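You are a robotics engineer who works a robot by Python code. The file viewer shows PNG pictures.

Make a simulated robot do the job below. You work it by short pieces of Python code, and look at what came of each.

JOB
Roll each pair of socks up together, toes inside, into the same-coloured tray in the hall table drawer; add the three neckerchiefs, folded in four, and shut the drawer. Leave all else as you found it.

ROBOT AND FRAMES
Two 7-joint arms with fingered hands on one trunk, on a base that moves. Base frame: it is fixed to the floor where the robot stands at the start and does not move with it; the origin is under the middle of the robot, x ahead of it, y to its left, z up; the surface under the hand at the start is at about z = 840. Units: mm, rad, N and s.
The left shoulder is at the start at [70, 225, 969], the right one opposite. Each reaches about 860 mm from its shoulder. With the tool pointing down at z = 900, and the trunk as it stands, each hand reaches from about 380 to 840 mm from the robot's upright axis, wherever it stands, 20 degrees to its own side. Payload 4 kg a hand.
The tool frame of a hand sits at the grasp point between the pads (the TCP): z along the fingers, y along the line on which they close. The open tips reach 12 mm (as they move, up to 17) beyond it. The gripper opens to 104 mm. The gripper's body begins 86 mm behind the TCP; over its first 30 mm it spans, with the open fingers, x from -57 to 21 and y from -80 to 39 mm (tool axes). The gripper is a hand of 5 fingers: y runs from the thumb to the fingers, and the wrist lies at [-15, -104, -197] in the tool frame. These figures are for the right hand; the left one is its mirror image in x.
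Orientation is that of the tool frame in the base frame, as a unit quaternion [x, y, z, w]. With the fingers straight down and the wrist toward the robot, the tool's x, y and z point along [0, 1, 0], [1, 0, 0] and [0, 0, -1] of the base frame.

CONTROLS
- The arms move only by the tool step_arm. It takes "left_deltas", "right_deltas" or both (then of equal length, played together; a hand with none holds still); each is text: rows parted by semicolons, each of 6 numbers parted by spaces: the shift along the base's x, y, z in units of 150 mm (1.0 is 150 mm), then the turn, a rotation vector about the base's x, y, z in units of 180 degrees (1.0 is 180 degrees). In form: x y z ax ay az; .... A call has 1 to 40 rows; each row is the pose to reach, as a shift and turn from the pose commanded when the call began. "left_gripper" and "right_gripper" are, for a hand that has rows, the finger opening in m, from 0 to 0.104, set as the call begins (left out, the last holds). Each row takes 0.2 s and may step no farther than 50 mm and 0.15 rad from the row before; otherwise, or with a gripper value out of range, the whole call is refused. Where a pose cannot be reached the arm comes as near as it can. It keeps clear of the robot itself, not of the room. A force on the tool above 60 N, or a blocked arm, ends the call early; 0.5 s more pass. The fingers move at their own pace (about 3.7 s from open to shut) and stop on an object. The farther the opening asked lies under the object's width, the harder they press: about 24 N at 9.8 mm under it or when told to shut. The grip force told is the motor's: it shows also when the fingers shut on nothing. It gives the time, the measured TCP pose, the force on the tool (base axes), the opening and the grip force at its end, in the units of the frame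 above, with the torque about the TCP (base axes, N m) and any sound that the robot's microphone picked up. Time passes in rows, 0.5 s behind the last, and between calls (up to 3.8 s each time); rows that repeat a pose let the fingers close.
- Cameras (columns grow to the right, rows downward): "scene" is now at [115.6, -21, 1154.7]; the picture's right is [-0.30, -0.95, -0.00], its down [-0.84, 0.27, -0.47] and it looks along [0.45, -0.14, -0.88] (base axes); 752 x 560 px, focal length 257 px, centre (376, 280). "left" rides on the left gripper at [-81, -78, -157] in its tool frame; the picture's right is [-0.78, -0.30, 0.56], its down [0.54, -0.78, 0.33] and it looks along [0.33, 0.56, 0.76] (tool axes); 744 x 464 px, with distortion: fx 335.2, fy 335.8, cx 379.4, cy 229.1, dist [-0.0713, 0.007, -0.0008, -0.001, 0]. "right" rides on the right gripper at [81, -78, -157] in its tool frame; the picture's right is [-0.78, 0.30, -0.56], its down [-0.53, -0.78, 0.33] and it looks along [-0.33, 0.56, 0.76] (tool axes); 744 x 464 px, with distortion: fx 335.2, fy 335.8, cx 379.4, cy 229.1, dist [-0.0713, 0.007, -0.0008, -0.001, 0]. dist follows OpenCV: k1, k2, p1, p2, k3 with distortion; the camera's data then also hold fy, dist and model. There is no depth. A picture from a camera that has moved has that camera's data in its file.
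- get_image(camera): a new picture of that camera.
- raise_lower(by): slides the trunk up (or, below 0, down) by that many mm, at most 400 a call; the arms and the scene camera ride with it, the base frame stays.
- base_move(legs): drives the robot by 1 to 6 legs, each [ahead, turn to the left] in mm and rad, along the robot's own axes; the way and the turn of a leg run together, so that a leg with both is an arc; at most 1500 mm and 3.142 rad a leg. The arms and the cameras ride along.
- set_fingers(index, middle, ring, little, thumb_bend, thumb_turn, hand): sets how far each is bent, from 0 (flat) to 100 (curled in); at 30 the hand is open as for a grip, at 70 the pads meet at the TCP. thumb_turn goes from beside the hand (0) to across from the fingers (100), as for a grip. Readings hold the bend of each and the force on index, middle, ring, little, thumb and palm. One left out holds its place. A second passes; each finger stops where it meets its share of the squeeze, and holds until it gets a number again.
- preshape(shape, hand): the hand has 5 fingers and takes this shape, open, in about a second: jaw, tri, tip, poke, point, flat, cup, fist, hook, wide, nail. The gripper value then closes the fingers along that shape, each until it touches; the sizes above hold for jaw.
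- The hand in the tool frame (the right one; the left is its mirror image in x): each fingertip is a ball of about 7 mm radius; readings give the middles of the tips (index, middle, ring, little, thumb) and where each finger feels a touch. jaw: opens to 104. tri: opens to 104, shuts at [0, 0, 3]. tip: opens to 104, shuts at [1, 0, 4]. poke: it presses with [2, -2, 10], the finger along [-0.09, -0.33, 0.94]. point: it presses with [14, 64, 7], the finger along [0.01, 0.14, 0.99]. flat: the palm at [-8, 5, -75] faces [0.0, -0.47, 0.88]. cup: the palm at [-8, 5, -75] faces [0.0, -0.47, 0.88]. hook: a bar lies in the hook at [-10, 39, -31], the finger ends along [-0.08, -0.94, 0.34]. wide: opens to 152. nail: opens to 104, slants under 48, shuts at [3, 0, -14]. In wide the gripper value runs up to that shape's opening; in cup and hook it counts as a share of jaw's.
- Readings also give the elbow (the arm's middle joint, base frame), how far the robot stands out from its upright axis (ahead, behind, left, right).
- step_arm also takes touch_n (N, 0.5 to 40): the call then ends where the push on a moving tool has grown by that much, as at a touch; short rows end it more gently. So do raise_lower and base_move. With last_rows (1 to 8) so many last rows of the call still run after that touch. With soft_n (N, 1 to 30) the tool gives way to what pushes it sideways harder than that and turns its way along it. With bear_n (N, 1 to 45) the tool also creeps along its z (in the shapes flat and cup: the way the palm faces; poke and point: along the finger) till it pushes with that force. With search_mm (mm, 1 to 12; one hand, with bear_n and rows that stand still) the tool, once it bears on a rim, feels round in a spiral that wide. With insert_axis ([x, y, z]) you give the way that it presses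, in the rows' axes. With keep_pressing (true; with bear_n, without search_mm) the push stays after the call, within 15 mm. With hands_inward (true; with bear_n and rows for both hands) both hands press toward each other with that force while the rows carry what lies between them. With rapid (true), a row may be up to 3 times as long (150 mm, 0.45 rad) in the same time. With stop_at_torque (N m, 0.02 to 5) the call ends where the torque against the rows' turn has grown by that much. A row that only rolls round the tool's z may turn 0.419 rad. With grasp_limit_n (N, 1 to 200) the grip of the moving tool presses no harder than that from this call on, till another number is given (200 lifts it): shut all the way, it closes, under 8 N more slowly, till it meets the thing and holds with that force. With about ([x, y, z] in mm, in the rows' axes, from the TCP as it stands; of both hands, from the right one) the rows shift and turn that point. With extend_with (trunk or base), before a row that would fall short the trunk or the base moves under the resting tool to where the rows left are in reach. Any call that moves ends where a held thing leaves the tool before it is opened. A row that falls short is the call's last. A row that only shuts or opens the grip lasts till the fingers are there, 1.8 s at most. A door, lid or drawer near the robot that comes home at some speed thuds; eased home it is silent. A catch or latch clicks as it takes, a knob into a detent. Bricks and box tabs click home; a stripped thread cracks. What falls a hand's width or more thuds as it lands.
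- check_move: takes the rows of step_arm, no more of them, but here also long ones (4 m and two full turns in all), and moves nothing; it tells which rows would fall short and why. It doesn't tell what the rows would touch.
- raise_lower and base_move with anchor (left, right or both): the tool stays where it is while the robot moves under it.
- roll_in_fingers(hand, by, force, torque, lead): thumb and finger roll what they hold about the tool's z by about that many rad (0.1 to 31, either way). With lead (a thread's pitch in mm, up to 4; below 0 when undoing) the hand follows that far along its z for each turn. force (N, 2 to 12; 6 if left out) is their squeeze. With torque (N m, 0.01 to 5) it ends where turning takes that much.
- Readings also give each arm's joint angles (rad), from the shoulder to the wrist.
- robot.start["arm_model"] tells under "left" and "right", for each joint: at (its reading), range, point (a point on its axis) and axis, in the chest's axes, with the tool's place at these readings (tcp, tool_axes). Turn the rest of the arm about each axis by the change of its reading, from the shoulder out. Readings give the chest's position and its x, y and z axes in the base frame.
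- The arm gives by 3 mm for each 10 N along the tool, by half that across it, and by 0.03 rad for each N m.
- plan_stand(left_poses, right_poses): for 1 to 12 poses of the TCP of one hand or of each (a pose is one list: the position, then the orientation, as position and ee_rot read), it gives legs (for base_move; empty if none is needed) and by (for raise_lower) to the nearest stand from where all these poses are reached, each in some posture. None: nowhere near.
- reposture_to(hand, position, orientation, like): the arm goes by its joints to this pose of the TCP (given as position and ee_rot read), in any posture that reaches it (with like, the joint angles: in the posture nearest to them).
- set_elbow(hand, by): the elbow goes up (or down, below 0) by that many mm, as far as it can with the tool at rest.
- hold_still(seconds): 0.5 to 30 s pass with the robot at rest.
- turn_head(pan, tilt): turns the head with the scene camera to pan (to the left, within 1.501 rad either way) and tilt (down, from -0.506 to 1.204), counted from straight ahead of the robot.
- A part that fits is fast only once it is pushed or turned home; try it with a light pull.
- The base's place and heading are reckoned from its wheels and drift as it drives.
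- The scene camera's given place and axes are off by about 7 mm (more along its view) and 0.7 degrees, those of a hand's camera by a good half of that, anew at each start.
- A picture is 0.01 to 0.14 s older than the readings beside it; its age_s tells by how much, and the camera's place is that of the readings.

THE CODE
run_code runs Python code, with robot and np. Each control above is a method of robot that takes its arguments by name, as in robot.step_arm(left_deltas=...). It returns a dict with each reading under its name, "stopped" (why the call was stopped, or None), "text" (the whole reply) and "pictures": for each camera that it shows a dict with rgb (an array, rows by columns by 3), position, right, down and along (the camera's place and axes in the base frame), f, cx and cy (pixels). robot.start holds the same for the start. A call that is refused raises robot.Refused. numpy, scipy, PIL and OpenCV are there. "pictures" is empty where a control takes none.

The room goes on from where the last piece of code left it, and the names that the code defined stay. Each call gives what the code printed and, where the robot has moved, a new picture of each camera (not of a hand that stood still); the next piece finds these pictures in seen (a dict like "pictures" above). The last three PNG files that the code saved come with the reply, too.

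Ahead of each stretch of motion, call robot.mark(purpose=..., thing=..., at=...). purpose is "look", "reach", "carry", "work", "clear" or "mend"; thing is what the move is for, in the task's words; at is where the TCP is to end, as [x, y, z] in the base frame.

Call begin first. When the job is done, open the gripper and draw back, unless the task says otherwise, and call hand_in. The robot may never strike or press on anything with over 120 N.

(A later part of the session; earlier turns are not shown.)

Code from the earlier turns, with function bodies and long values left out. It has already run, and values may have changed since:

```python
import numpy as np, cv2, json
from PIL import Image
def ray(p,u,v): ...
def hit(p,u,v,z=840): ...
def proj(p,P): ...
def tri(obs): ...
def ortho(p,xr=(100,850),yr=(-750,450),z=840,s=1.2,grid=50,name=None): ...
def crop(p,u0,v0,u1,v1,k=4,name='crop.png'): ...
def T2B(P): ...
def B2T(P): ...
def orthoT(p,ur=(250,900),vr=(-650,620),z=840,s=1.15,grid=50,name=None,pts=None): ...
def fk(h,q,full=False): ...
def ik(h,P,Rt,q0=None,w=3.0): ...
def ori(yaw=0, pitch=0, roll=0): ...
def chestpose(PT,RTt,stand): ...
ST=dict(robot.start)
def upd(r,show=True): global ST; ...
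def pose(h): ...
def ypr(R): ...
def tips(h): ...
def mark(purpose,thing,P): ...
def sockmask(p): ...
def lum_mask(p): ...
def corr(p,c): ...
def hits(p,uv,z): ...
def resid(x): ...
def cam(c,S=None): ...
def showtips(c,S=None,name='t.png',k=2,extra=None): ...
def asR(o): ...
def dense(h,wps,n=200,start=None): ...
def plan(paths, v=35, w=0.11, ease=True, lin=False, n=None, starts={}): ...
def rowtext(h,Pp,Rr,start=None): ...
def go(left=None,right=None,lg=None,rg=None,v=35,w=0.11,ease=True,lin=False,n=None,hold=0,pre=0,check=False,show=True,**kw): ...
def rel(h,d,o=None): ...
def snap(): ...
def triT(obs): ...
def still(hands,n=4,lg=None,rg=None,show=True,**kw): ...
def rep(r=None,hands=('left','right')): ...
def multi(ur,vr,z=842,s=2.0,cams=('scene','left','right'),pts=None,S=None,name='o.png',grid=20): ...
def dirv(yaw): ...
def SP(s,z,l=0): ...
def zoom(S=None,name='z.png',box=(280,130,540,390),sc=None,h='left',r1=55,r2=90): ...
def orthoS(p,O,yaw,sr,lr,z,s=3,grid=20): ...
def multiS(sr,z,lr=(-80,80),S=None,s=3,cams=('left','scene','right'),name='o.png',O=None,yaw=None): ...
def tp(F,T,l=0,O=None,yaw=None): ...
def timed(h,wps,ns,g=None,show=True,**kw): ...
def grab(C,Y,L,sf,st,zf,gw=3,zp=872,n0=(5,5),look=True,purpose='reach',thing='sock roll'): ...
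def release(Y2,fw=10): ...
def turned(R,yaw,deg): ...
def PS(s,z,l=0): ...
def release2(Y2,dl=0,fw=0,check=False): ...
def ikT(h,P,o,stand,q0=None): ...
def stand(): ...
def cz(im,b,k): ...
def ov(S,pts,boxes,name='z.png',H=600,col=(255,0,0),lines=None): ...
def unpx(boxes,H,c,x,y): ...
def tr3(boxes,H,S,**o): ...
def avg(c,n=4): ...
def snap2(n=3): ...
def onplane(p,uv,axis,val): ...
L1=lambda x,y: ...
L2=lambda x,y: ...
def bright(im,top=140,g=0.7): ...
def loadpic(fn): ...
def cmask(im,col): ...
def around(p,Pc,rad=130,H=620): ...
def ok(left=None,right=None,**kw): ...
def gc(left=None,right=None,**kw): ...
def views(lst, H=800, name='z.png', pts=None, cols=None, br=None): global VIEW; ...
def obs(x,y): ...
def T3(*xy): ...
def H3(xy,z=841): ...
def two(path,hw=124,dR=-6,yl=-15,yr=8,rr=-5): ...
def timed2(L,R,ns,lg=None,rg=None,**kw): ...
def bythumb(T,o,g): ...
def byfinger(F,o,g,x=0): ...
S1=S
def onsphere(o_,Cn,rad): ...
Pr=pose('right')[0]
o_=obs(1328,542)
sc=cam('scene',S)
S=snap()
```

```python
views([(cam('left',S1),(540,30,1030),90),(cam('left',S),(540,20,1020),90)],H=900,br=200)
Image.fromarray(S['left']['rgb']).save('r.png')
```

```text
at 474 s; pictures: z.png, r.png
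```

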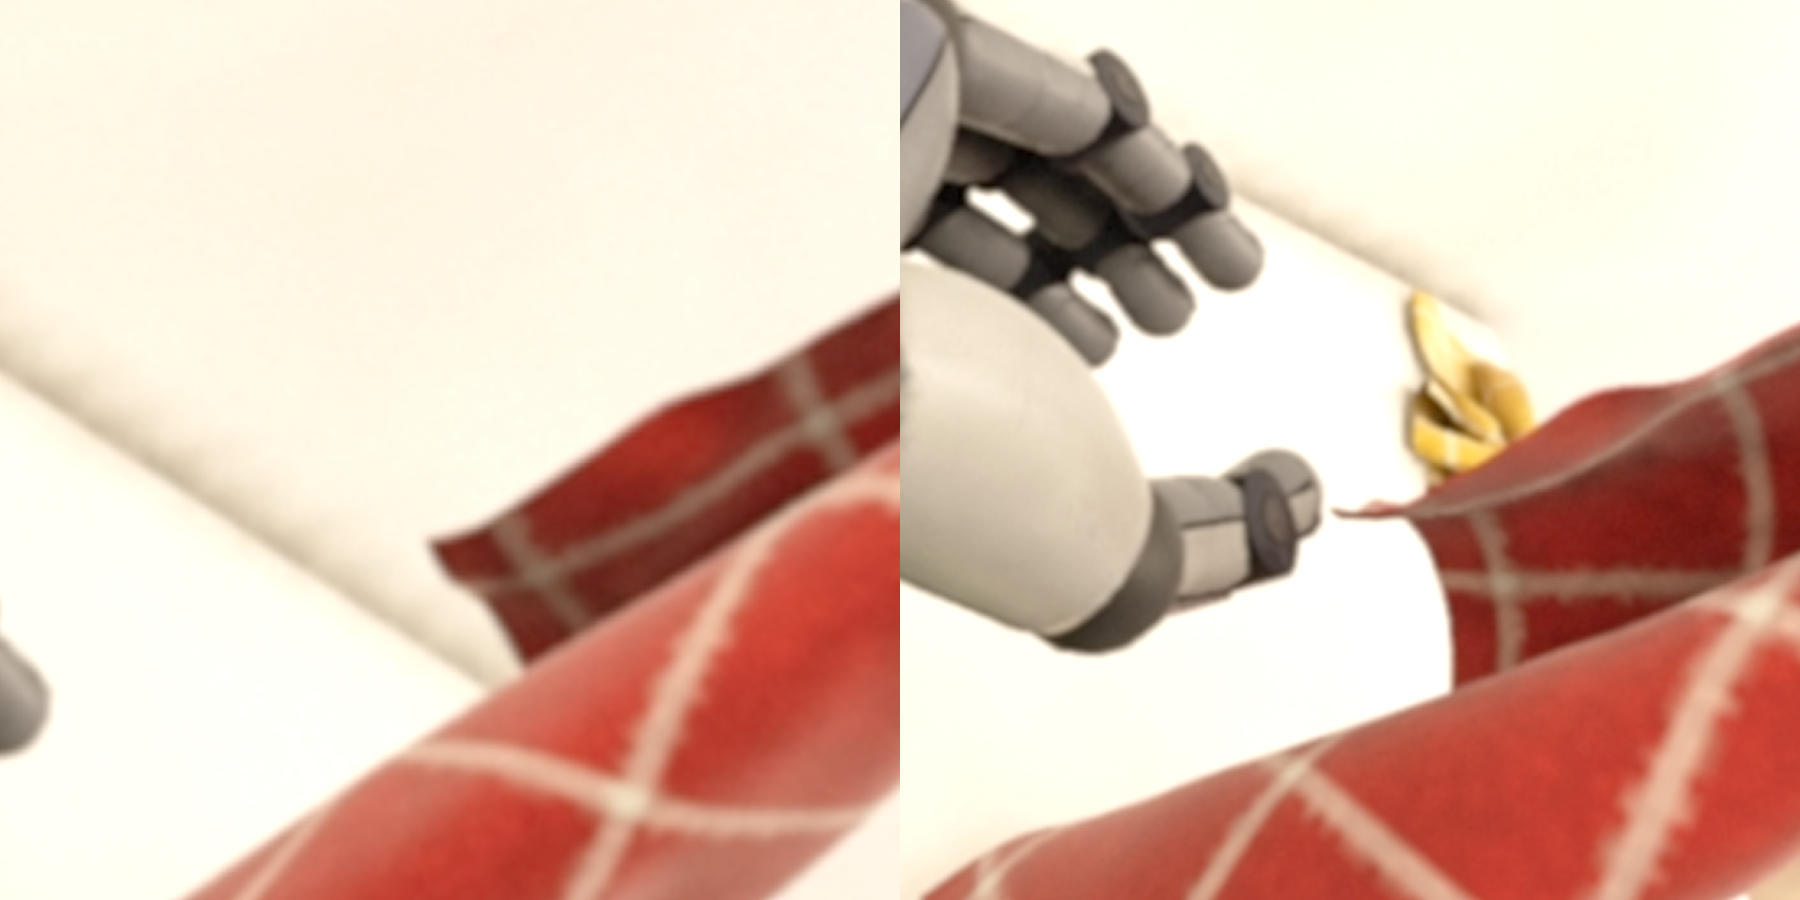

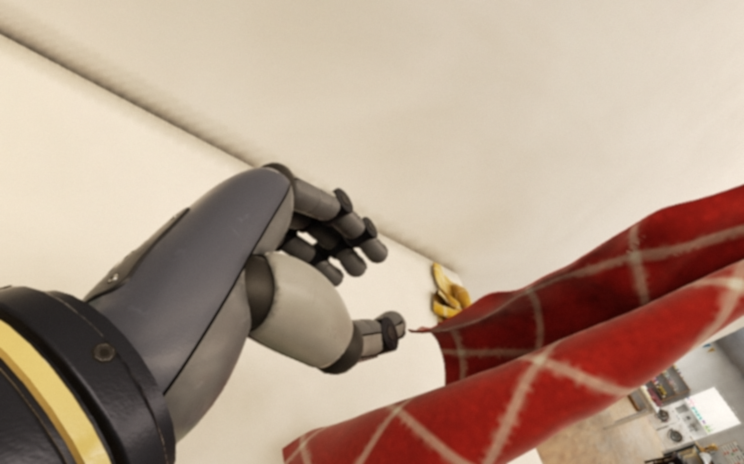

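```python
for k,v in {'tip':((428,542),(1333,512)),'cross':((537,578),(1472,508)),'cross up':((815,422),(1725,385)),'bump':((665,405),(1595,392)),'body cross':((632,800),(1295,772)),'body cross2':((868,490),(1752,612))}.items(): print(k,T3(*v))
```

```text
tip (array([ 527.5,   26.4, 1015.9]), array([0.2, 0.2]))
cross (array([ 527.8,   -4.3, 1026.2]), array([3.2, 3.2]))
cross up (array([ 528.3,  -16.5, 1084.2]), array([0.1, 0.1]))
bump (array([ 528.5,   13.1, 1067.5]), array([0.9, 0.9]))
body cross (array([ 475.1,   19.2, 1009.4]), array([21.7, 21.7]))
body cross2 (array([ 481.6,   18.4, 1082. ]), array([5.2, 5.2]))
at 474 s; pictures: none, as the robot has not moved
```

```python
r=gc(left=[((532,42,1029),(2,0,-84)),((531,8,1029),(0,0,-82))],v=12,lg=21)
S=snap()
r=go(left=[((529,8,1029),None)],n=4,ease=False,lin=True,lg=0)
S2=snap()
views([(cam('left',S),(528,10,1029),60),(cam('left',S2),(528,10,1029),60)],H=700,br=200)
print(np.linalg.norm(pose('left')[0]-pose('right')[0]))
```

```text
t 476.0 stopped: None {}
  left P [ 531.3    8.4 1028.8] ypr [ -0.1   0.2 -82.2] F [-1.9 -0.3 -0.1] w 19.9 gf 0.1 ff [0.1, 0.0, 0.0, 0.1, 0.0, 0.1] q [ 1.1   0.51 -1.14  1.23  2.24 -0.33  0.37]
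  rows 7 wall 7s
t 478.1 stopped: None {}
  left P [ 528.4    7.6 1029.2] ypr [ -0.2   0.4 -82.2] F [-1.8 -0.3  1.7] w 0.0 gf 24.1 ff [0.0, 0.0, 0.1, 0.0, 0.0, 0.0] q [ 1.11  0.52 -1.15  1.25  2.24 -0.32  0.38]
  rows 4 wall 10s
243.25077594943042
at 478 s; pictures: scene, left, z.png
```

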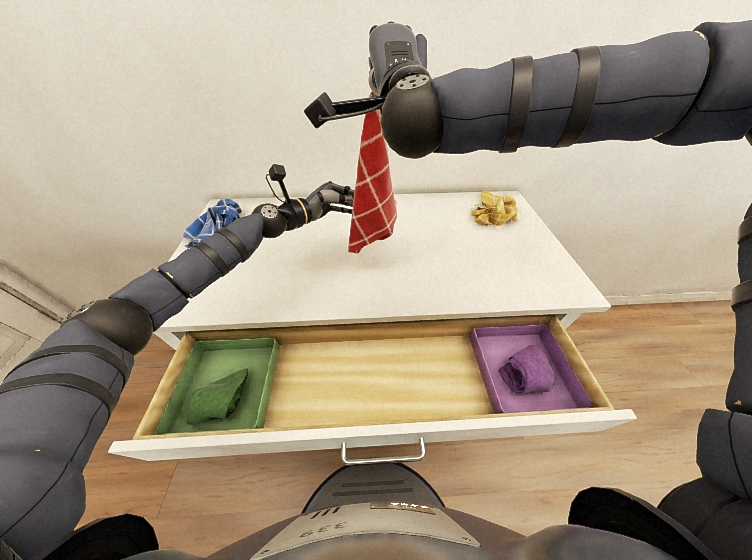

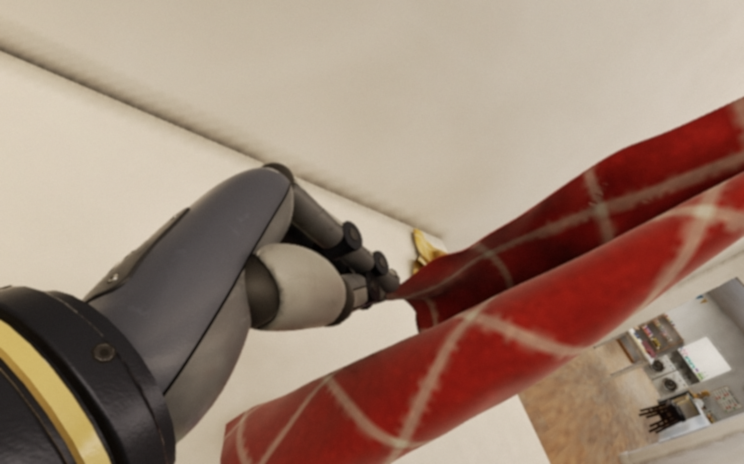

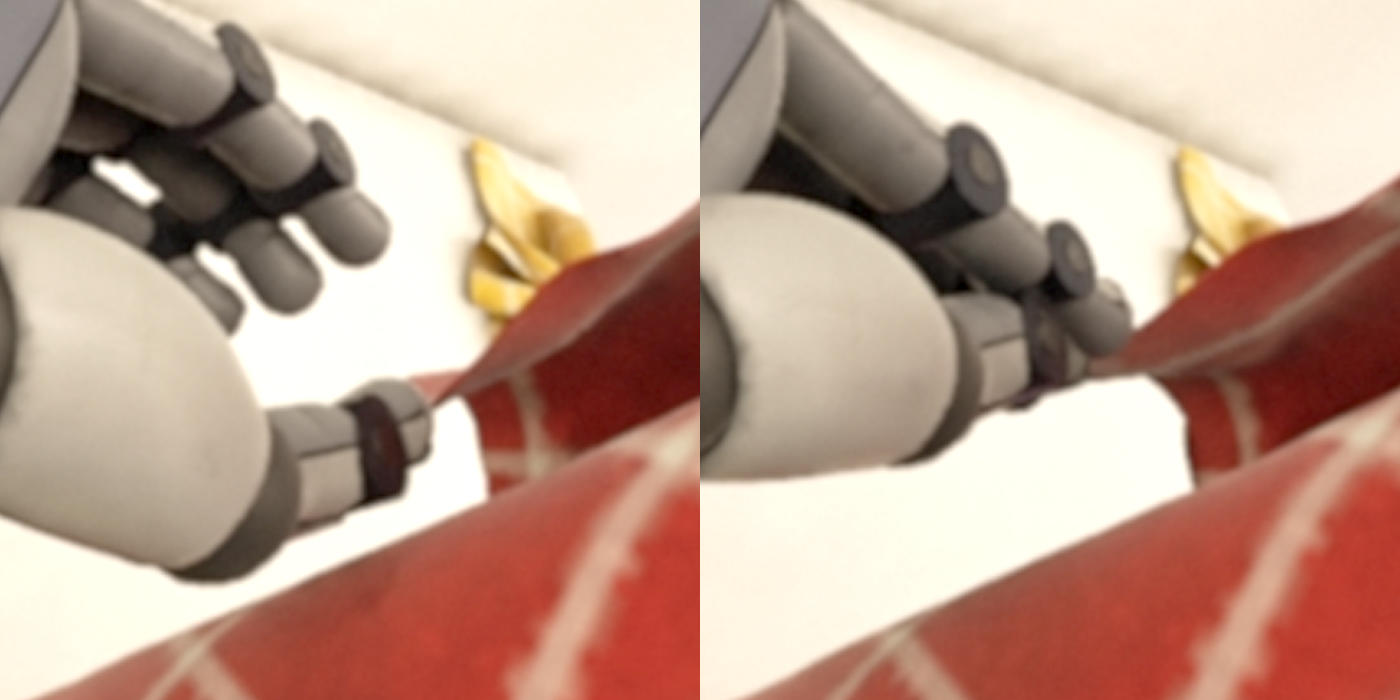

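```python
WL=[((505,75,1075),(-8,-12,-50)),((400,140,1150),(-15,-36,0))]
WR=[((462,-65,1235),(7,-50,0)),((400,-104,1150),(12,-36,0))]
out=plan({'left':WL,'right':WR},v=20);print(np.linalg.norm(out['left'][0]-out['right'][0],axis=1).round())
mark('mend','red neckerchief',WL[-1][0])
r=gc(left=WL,right=WR,v=20)
S=snap()
views([(cam('scene',S),(400,20,1020),200),(cam('left',S),(400,90,1120),110),(cam('right',S),(400,-60,1120),110)],H=660)
```

```text
[240. 235. 229. 224. 221. 218. 216. 215. 215. 217. 219. 223. 228. 235.
 241. 244.]
t 482.1 stopped: None {}
  left P [ 400.8  140.3 1150.7] ypr [-15.  -36.1  -0.1] F [-1.   0.2 -0.2] w 0.0 gf 2.7 ff [0.0, 0.0, 0.0, 0.1, 0.0, 0.0] q [ 1.99  0.97 -1.76  2.2   0.63 -0.97  1.38]
  right P [ 400.2 -104.2 1150.1] ypr [ 12.1 -35.9   0.3] F [-2.6  0.2 -1.8] w 0.0 gf 23.7 ff [0.0, 0.0, 0.0, 0.0, 0.1, 0.0] q [ 2.18  0.82 -1.97  2.2   0.61 -1.02  1.61]
  rows 16 wall 20s
at 482 s; pictures: scene, right, left, z.png
```

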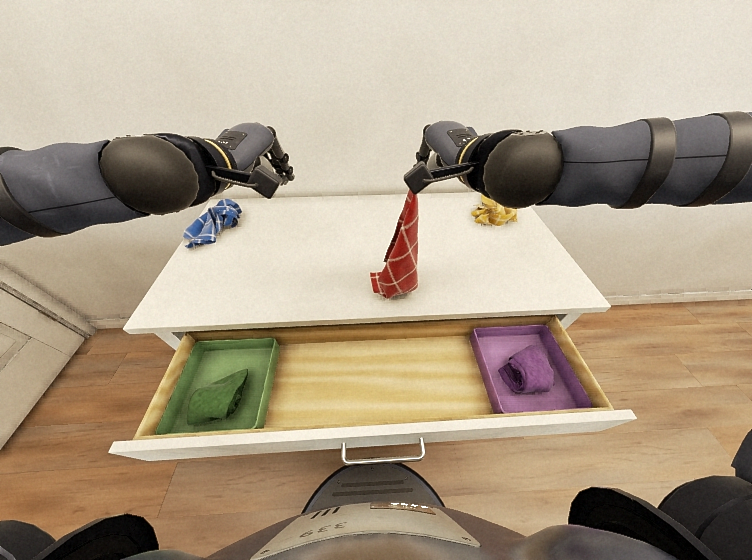

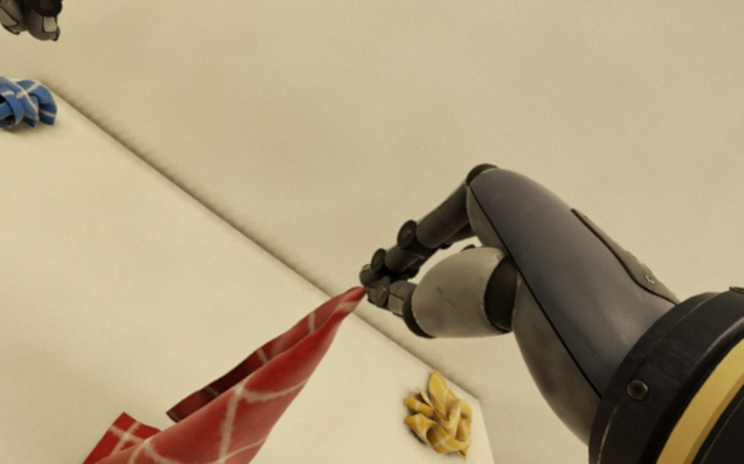

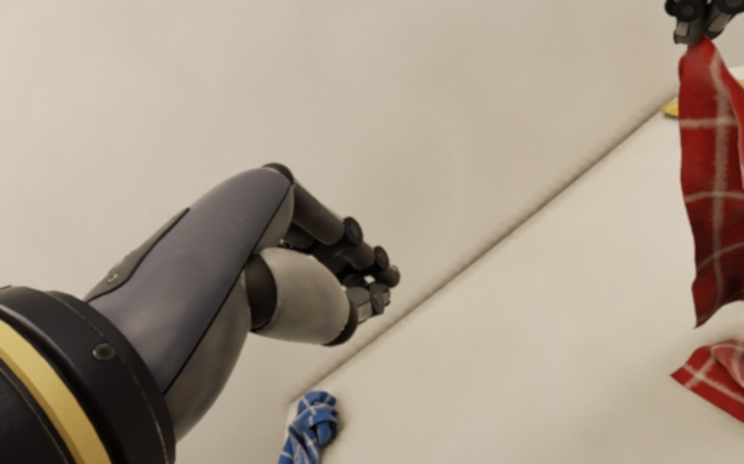

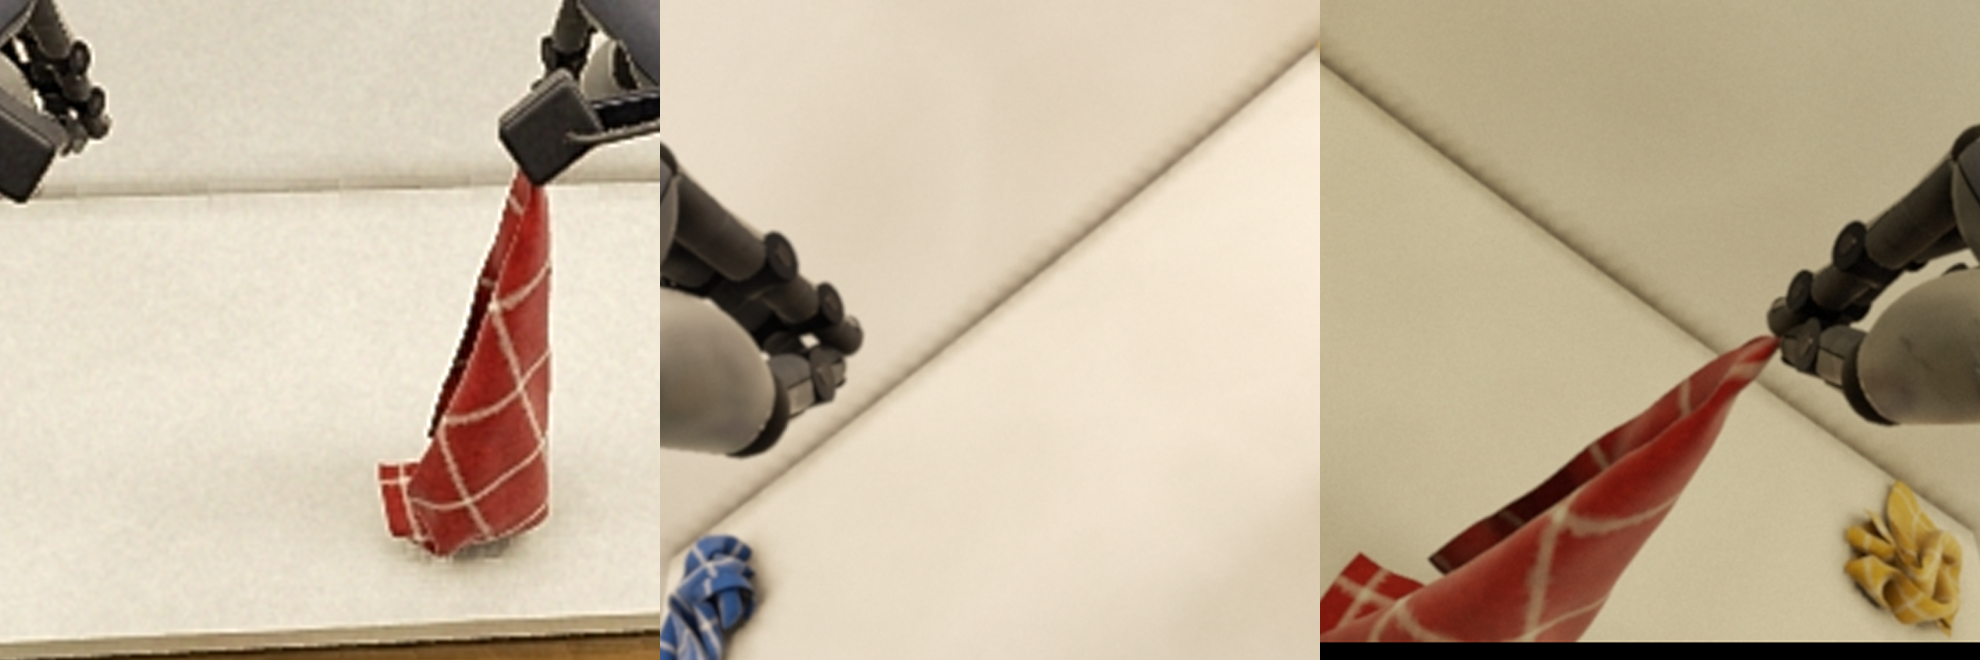

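```python
S=snap2()
views([(cam('scene',S),(440,-55,905),80),(cam('left',S),(440,-55,905),80),(cam('right',S),(440,-55,905),80)],H=660,br=230)
```

```text
at 485 s; pictures: z.png
```

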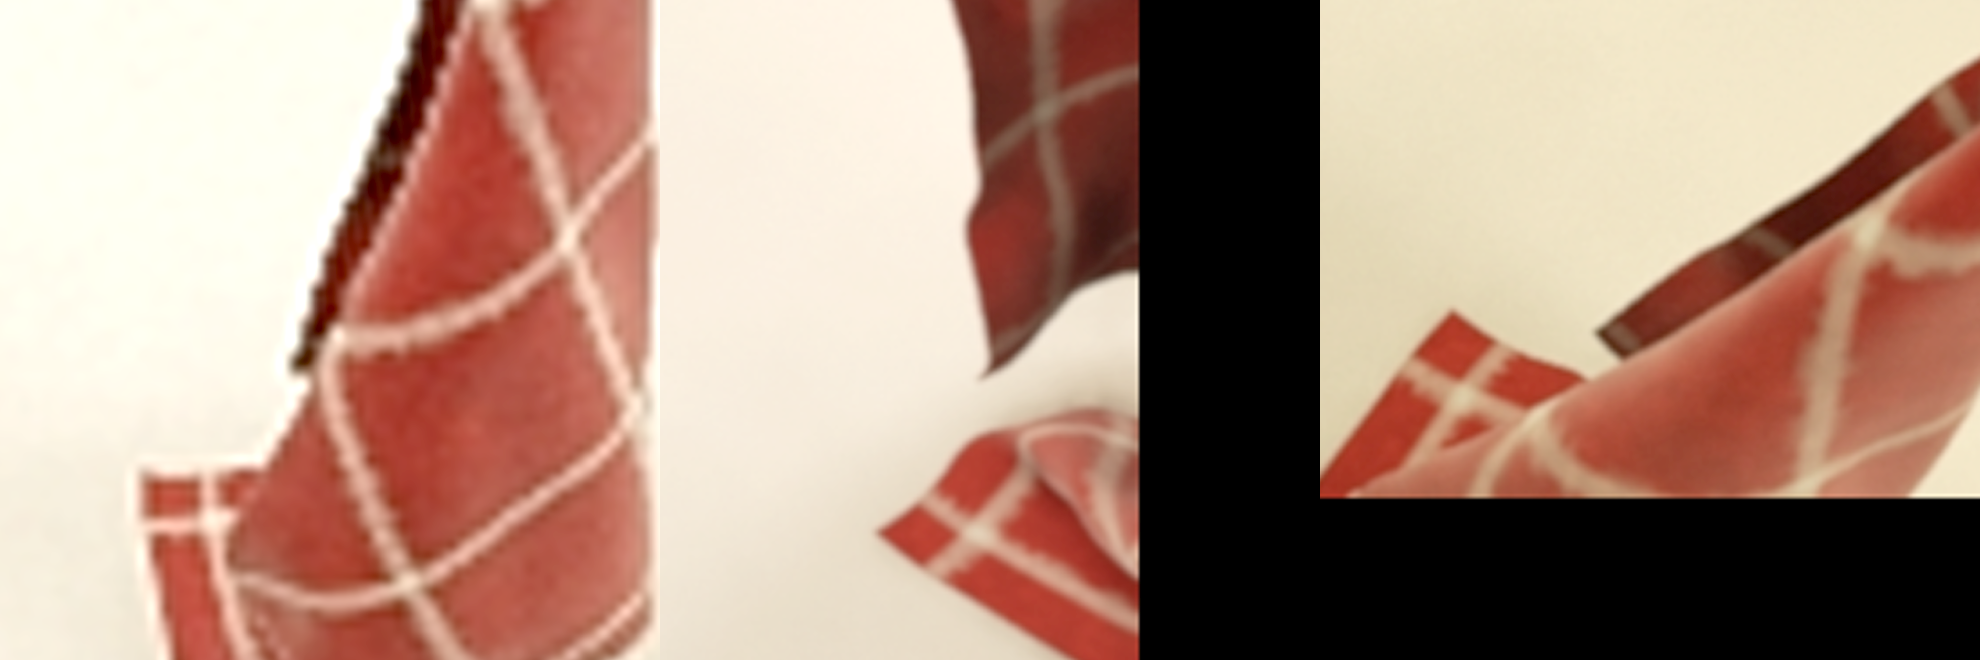

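```python
print(T3((297,372),(982,380),(1596,331)))
print(T3((140,472),(877,531),(1452,312)))
print(pose('left'),pose('right'))
import inspect
```

```text
(array([437.6, -45.8, 894.8]), array([1.7, 0.3, 1.9]))
(array([451.4,  -8.9, 846.2]), array([1.3, 1.3, 0.6]))
(array([ 400.76421734,  140.33923936, 1150.7       ]), array([[ 0.26013373,  0.78017133,  0.568914  ],
       [ 0.96557183, -0.20944018, -0.15429147],
       [-0.00122033,  0.58946374, -0.80779391]])) (array([ 400.15212458, -104.19254864, 1150.1       ]), array([[-0.21308954,  0.79153792,  0.57276571],
       [ 0.97702417,  0.17018577,  0.12829879],
       [ 0.00407679,  0.58694507, -0.80961649]]))
at 485 s; pictures: none, as the robot has not moved
```

```python
S=snap2(3)
views([(S[c],(430,-50,990),200) for c in ('scene','left','right')],H=660,br=1.3)
print(stand())
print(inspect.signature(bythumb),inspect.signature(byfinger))
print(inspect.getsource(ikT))
print(tips('left'))
```

```text
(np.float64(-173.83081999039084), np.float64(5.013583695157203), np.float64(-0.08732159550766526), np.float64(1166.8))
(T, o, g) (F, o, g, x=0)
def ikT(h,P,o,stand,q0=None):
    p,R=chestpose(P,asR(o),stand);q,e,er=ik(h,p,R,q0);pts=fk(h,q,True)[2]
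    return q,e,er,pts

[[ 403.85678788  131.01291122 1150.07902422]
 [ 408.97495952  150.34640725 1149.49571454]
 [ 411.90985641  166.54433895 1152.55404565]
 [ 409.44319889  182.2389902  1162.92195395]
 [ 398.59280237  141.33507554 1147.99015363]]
at 485 s; pictures: z.png
```

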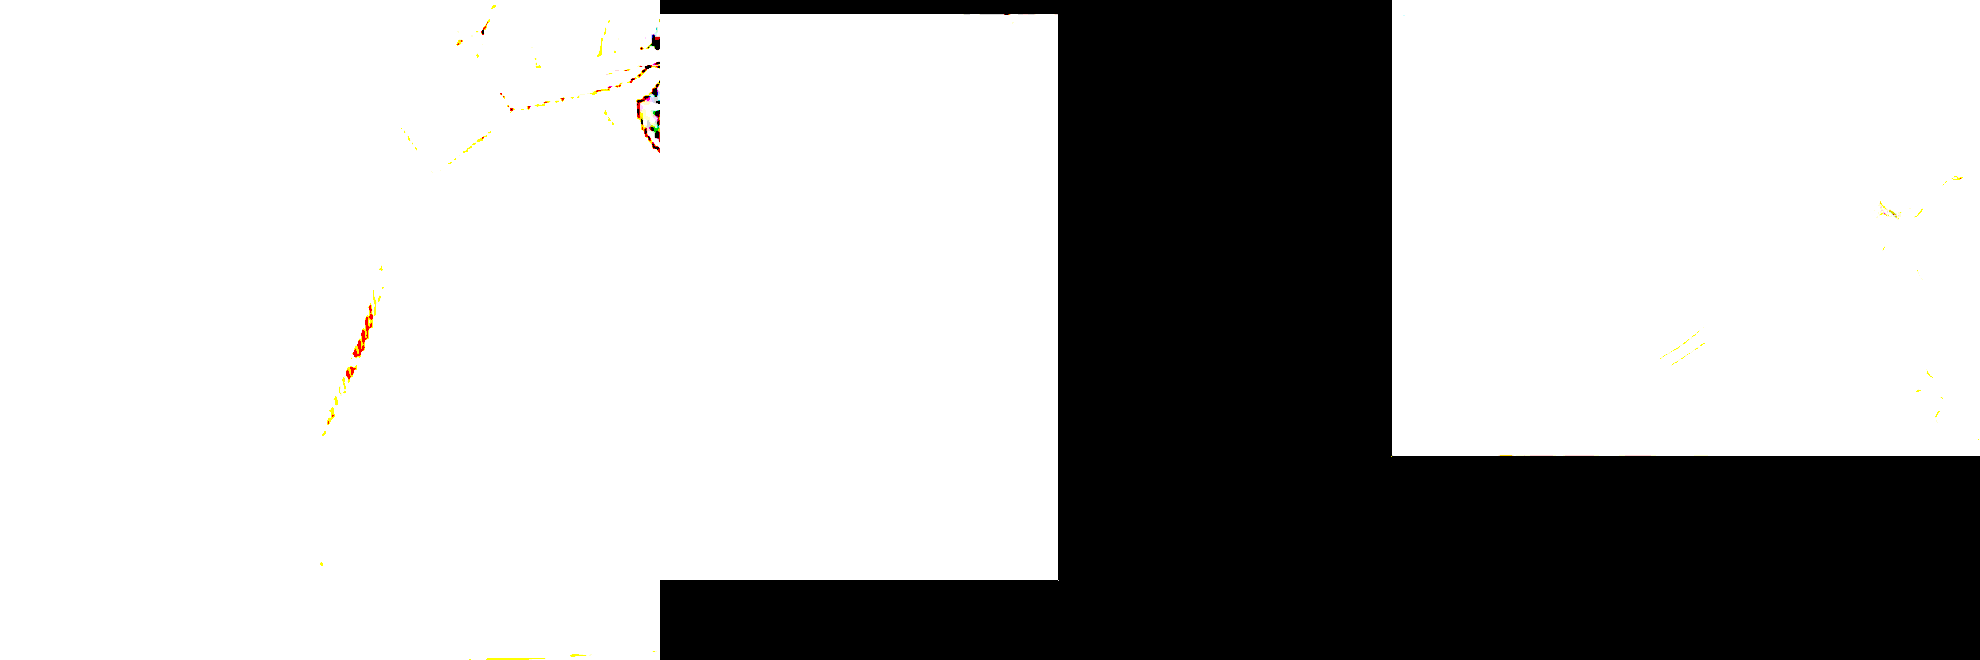

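```python
views([(S[c],(430,-50,990),200) for c in ('scene','left','right')],H=660)
for c in ('scene','left','right'): Image.fromarray(S[c]['rgb']).save(c+'.png') if c!='right' else None
```

```text
at 485 s; pictures: z.png, scene.png, left.png
```

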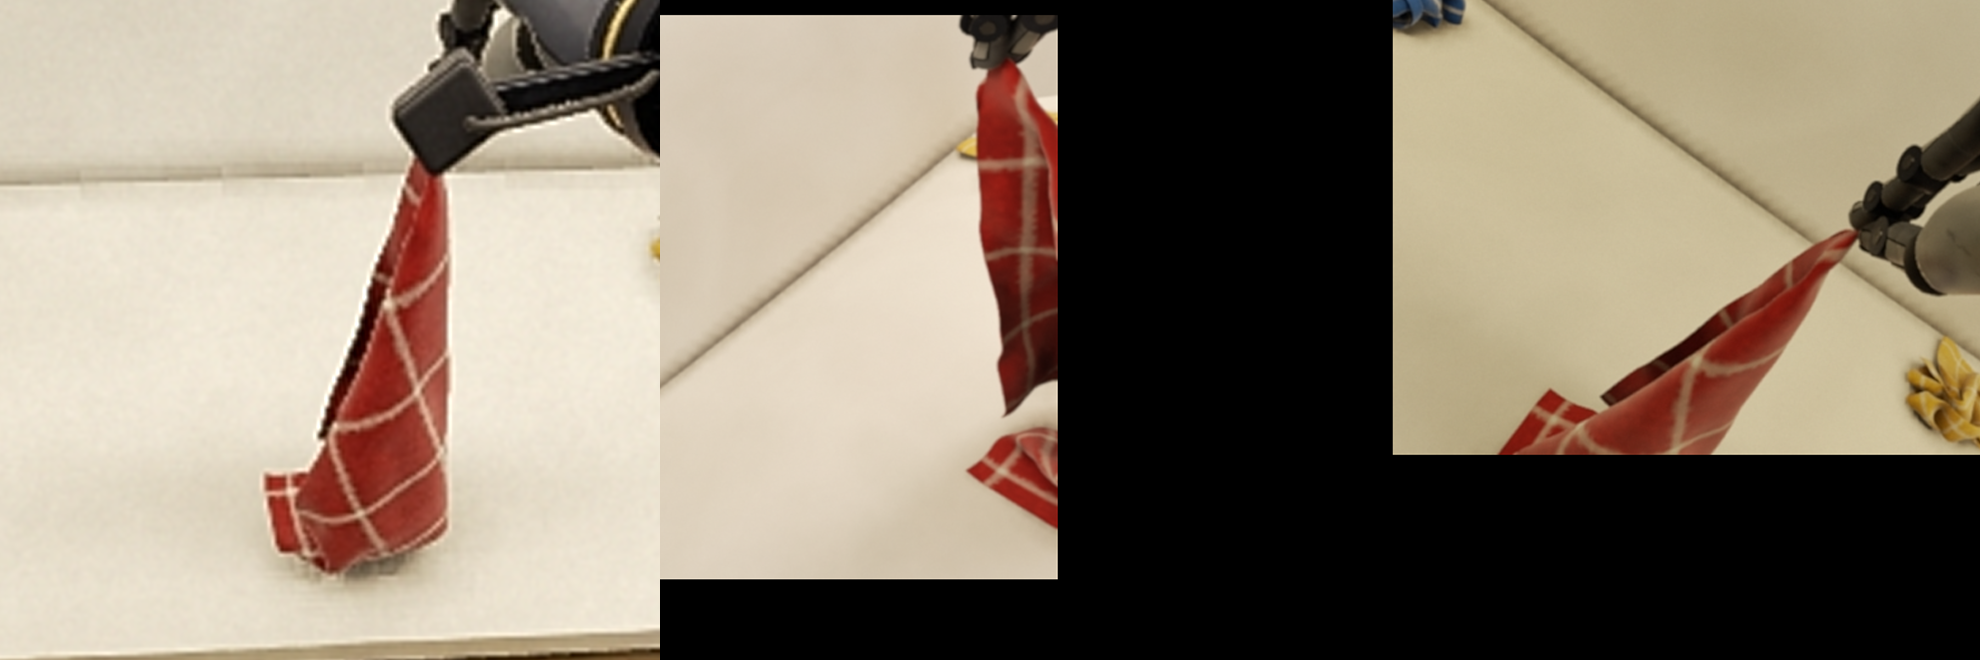

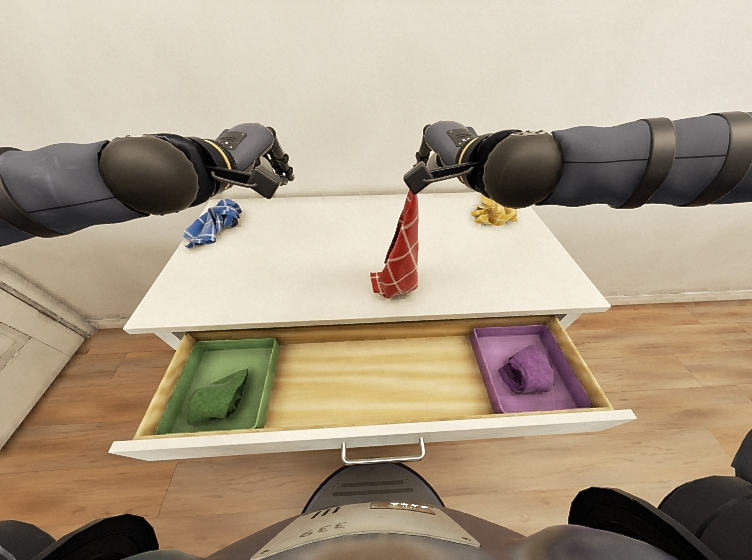

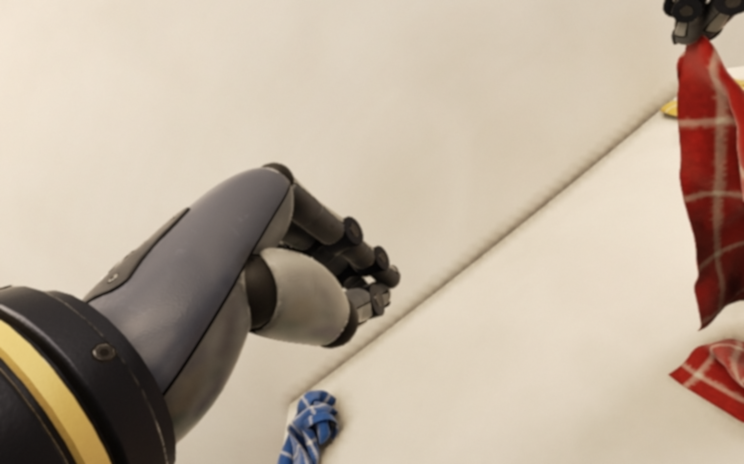

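```python
views([(S[c],(435,-60,930),90) for c in ('scene','left','right')],H=660,br=200)
for c in S: print(c,B2T(S[c]['position']) if 'B2T' in globals() else S[c]['position'])
```

```text
scene [-4.04226523e+01  4.68169858e-01  1.36940000e+03]
left [ 229.87019968  101.91418596 1230.6       ]
right [ 230.78920441  -58.60744943 1231.3       ]
at 485 s; pictures: z.png
```

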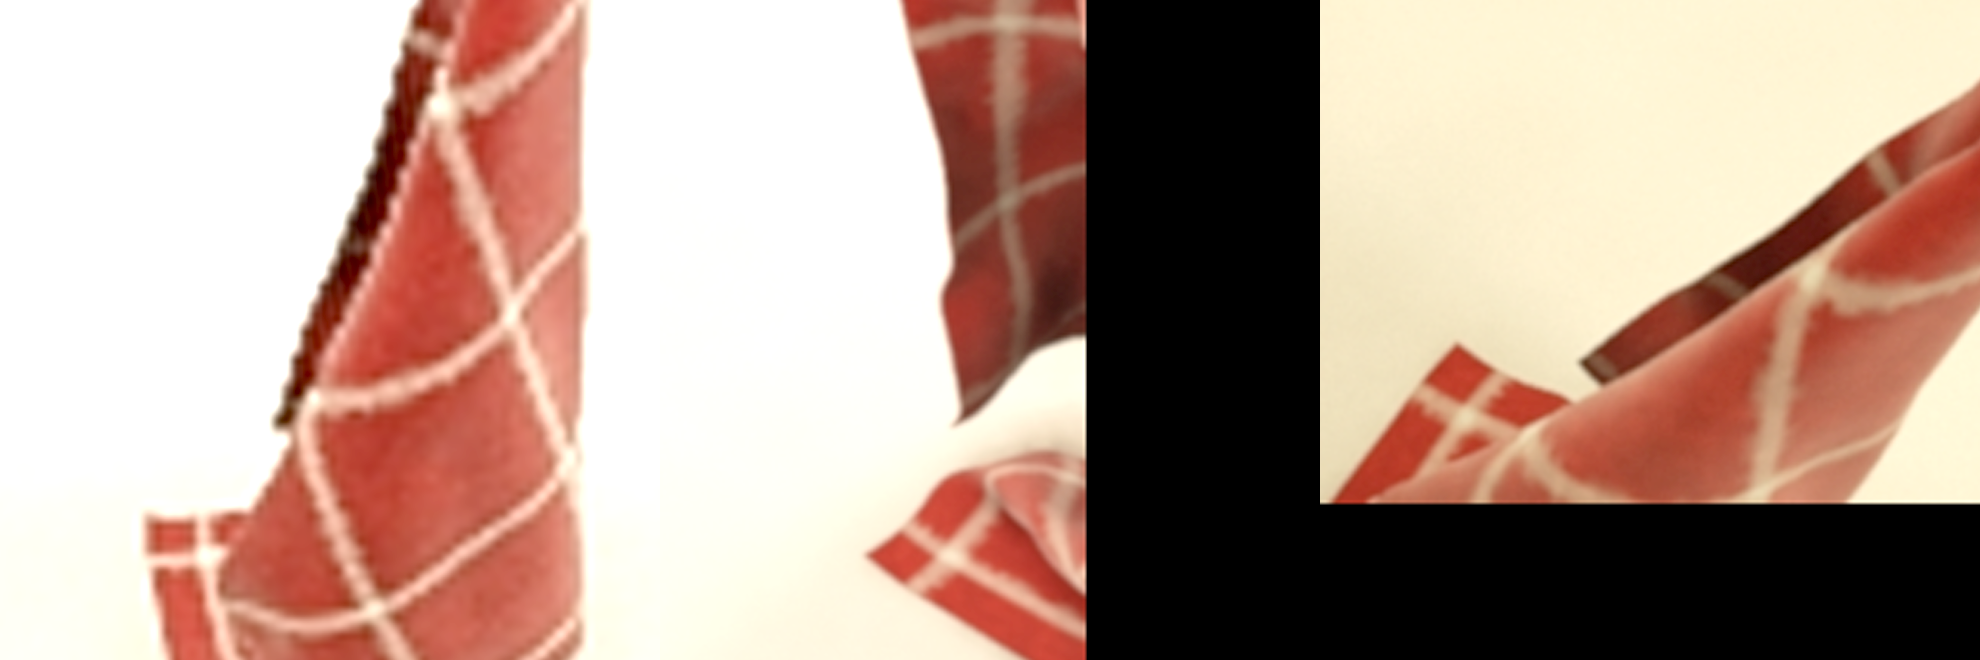

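```python
print(T3((953,425),(1580,362),(278,428)))
print(T3((962,402),(1592,356)))
print(T3((955,243),(1712,275),(345,243)))
print(T3((912,42),(1872,152),(410,35)))
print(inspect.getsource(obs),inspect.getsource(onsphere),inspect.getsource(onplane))
```

```text
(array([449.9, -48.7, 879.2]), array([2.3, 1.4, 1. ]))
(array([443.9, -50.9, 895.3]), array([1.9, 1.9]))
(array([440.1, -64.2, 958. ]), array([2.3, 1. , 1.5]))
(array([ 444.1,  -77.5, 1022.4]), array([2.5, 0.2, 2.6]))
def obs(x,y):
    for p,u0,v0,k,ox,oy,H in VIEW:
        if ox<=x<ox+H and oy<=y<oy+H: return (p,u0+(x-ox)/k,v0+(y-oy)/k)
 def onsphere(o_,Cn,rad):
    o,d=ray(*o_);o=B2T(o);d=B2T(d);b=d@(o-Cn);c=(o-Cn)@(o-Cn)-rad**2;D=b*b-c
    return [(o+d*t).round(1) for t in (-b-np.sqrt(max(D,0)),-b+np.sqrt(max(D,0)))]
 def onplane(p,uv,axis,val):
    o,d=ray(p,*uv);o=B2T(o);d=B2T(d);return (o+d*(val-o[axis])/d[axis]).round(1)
at 485 s; pictures: none, as the robot has not moved
```

```python
for rad in (20,24):
    print(rad,onsphere(obs(1008,203),np.array([440.1,-64.2,958.]),rad),onsphere(obs(1020,355),np.array([443.9,-50.9,895.3]),rad),onsphere(obs(1007,22),np.array([444.1,-77.5,1022.4]),rad))
print(onsphere(obs(1086,168),np.array([440.1,-64.2,958.]),50),onsphere(obs(1086,305),np.array([443.9,-50.9,895.3]),50))
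print(ST['left'].keys() if isinstance(ST.get('left'),dict) else ST.keys())
```

```text
20 [array([431. , -75.4, 971.9]), array([440.9, -84.2, 959. ])] [array([440.6, -70.7, 903.7]), array([440.6, -70.7, 903.7])] [array([ 430.5,  -92.5, 1023.3]), array([ 430.5,  -92.5, 1023.3])]
24 [array([427.2, -72.1, 976.7]), array([444.7, -87.5, 954.2])] [array([435.6, -66.6, 911.4]), array([445.6, -74.8, 895.9])] [array([ 423.1,  -85.4, 1030.9]), array([ 437.9,  -99.7, 1015.7])]
[array([407.6, -77.9, 993.4]), array([ 442.3, -113. ,  947.1])] [array([422.7, -80.4, 929.7]), array([ 444.4, -100.9,  895.8])]
dict_keys(['stopped', 'text', 'time', 'left_position', 'left_ee_rot', 'left_wrist_force', 'left_moment', 'left_width', 'left_grip_force', 'left_shape', 'left_bend', 'left_finger forces', 'left_fingertips', 'left_joint angles', 'left_elbow', 'right_position', 'right_ee_rot', 'right_wrist_force', 'right_moment', 'right_width', 'right_grip_force', 'right_shape', 'right_bend', 'right_finger forces', 'right_fingertips', 'right_joint angles', 'right_elbow', 'trunk travel left (down, up)', 'robot x, y, heading', 'stands out', 'chest position', 'chest axes', 'head pan, tilt', 'pictures', 'arm_model', "left joints allow a turn about the tool's z of", "right joints allow a turn about the tool's z of", 'stopped in row 6 (left hand)', 'left_mean force', 'right_mean force', 'left_touch', 'stopped in row 10 (left hand)', 'left hand out of reach, approached as far as the arm can', 'right_touch'])
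at 485 s; pictures: none, as the robot has not moved
```

```python
oL=(0,0,-75)
G=np.array([441.,-78,913])
zdir=ori(*oL)[:,2]
mark('mend','red neckerchief',G)
r=gc(left=[((425,90,1020),(-6,-16,-42)),(G-zdir*55,oL)],lg=34,v=40,w=0.12)
S=snap2(2)
views([(S[c],(435,-60,920),110) for c in ('scene','left','right')],H=660,br=220,pts=[G])
```

```text
t 488.0 stopped: None {}
  left P [439.9 -25.2 926. ] ypr [ -0.1  -0.2 -74.8] F [-2.6 -0.8  2.7] w 35.1 gf 0.0 ff [0.0, 0.0, 0.0, 0.1, 0.0, 0.0] q [ 1.02  0.61 -1.4   1.54  0.72 -0.05  1.82]
  rows 14 wall 9s
at 488 s; pictures: scene, left, z.png
```

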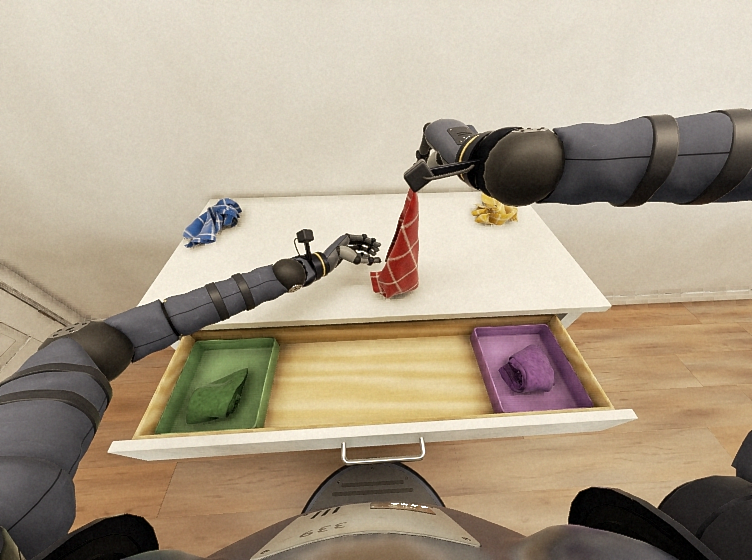

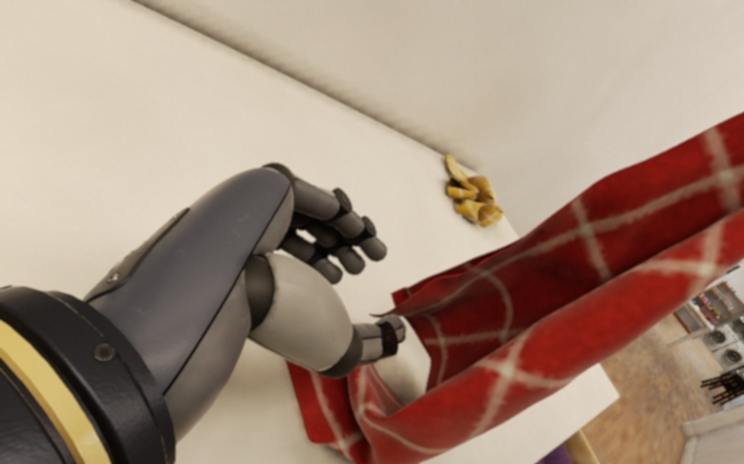

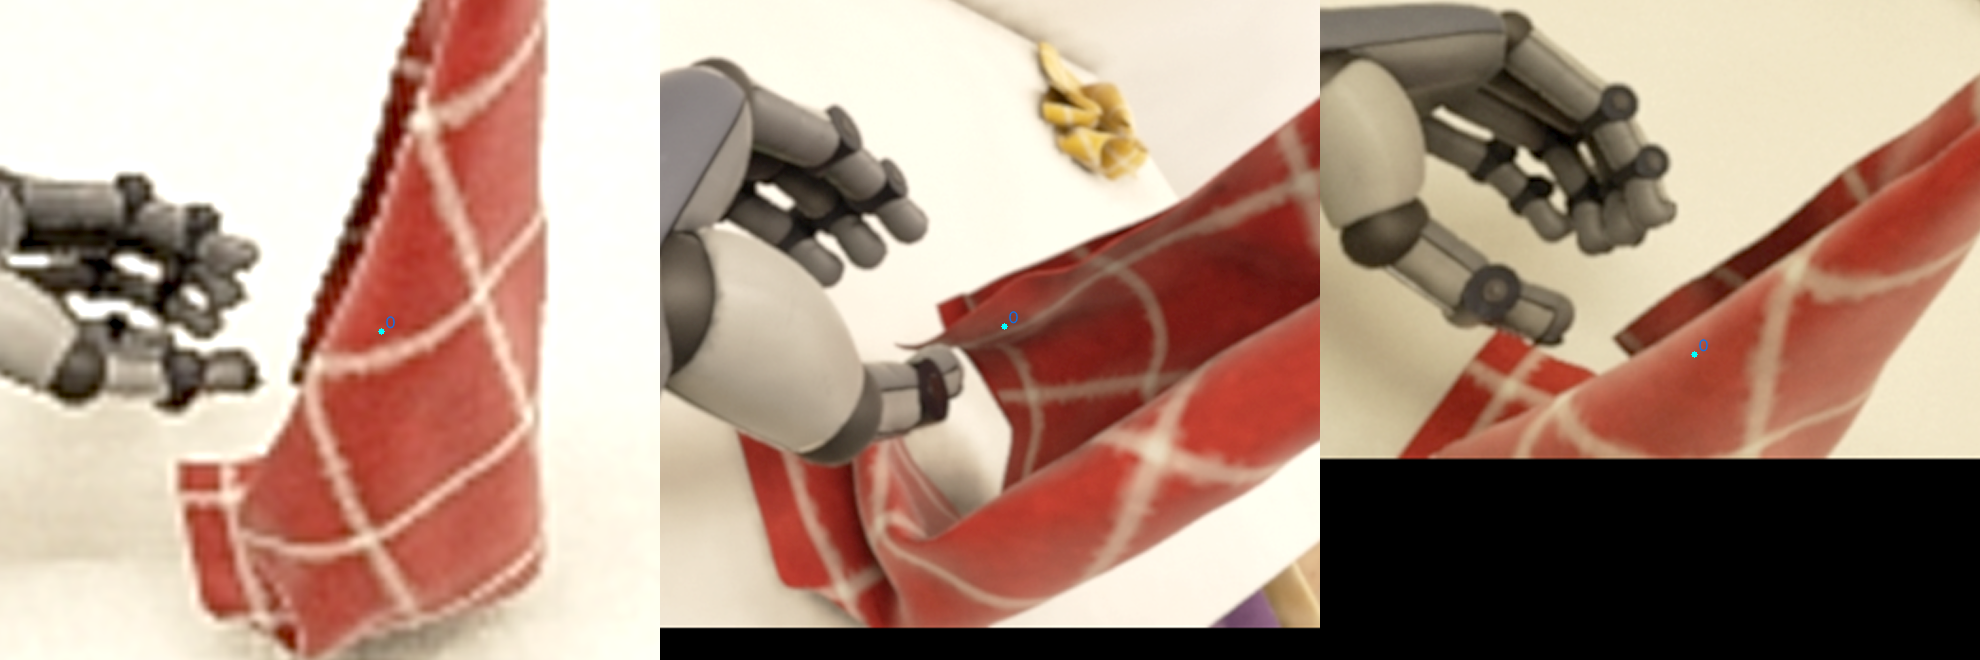

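```python
print(T3((898,345),(1615,342),(295,382)))
mark('mend','red neckerchief',G)
r=go(left=[(G+np.array([1,-1,0]),oL)],v=22)
S=snap2(2)
views([(S[c],(435,-65,915),80) for c in ('scene','left','right')],H=660,br=220,pts=[G])
```

```text
(array([447.5, -51.4, 884.3]), array([0.4, 1. , 1.2]))
t 489.4 stopped: None {}
  left P [443.2 -78.7 913.6] ypr [ -0.   -0.2 -74.7] F [-3.6  0.3  2.1] w 35.1 gf 0.1 ff [0.1, 0.1, 0.0, 0.0, 0.0, 0.0] q [ 0.94  0.45 -1.3   1.46  0.66 -0.13  1.78]
  rows 5 wall 4s
at 489 s; pictures: scene, left, z.png
```

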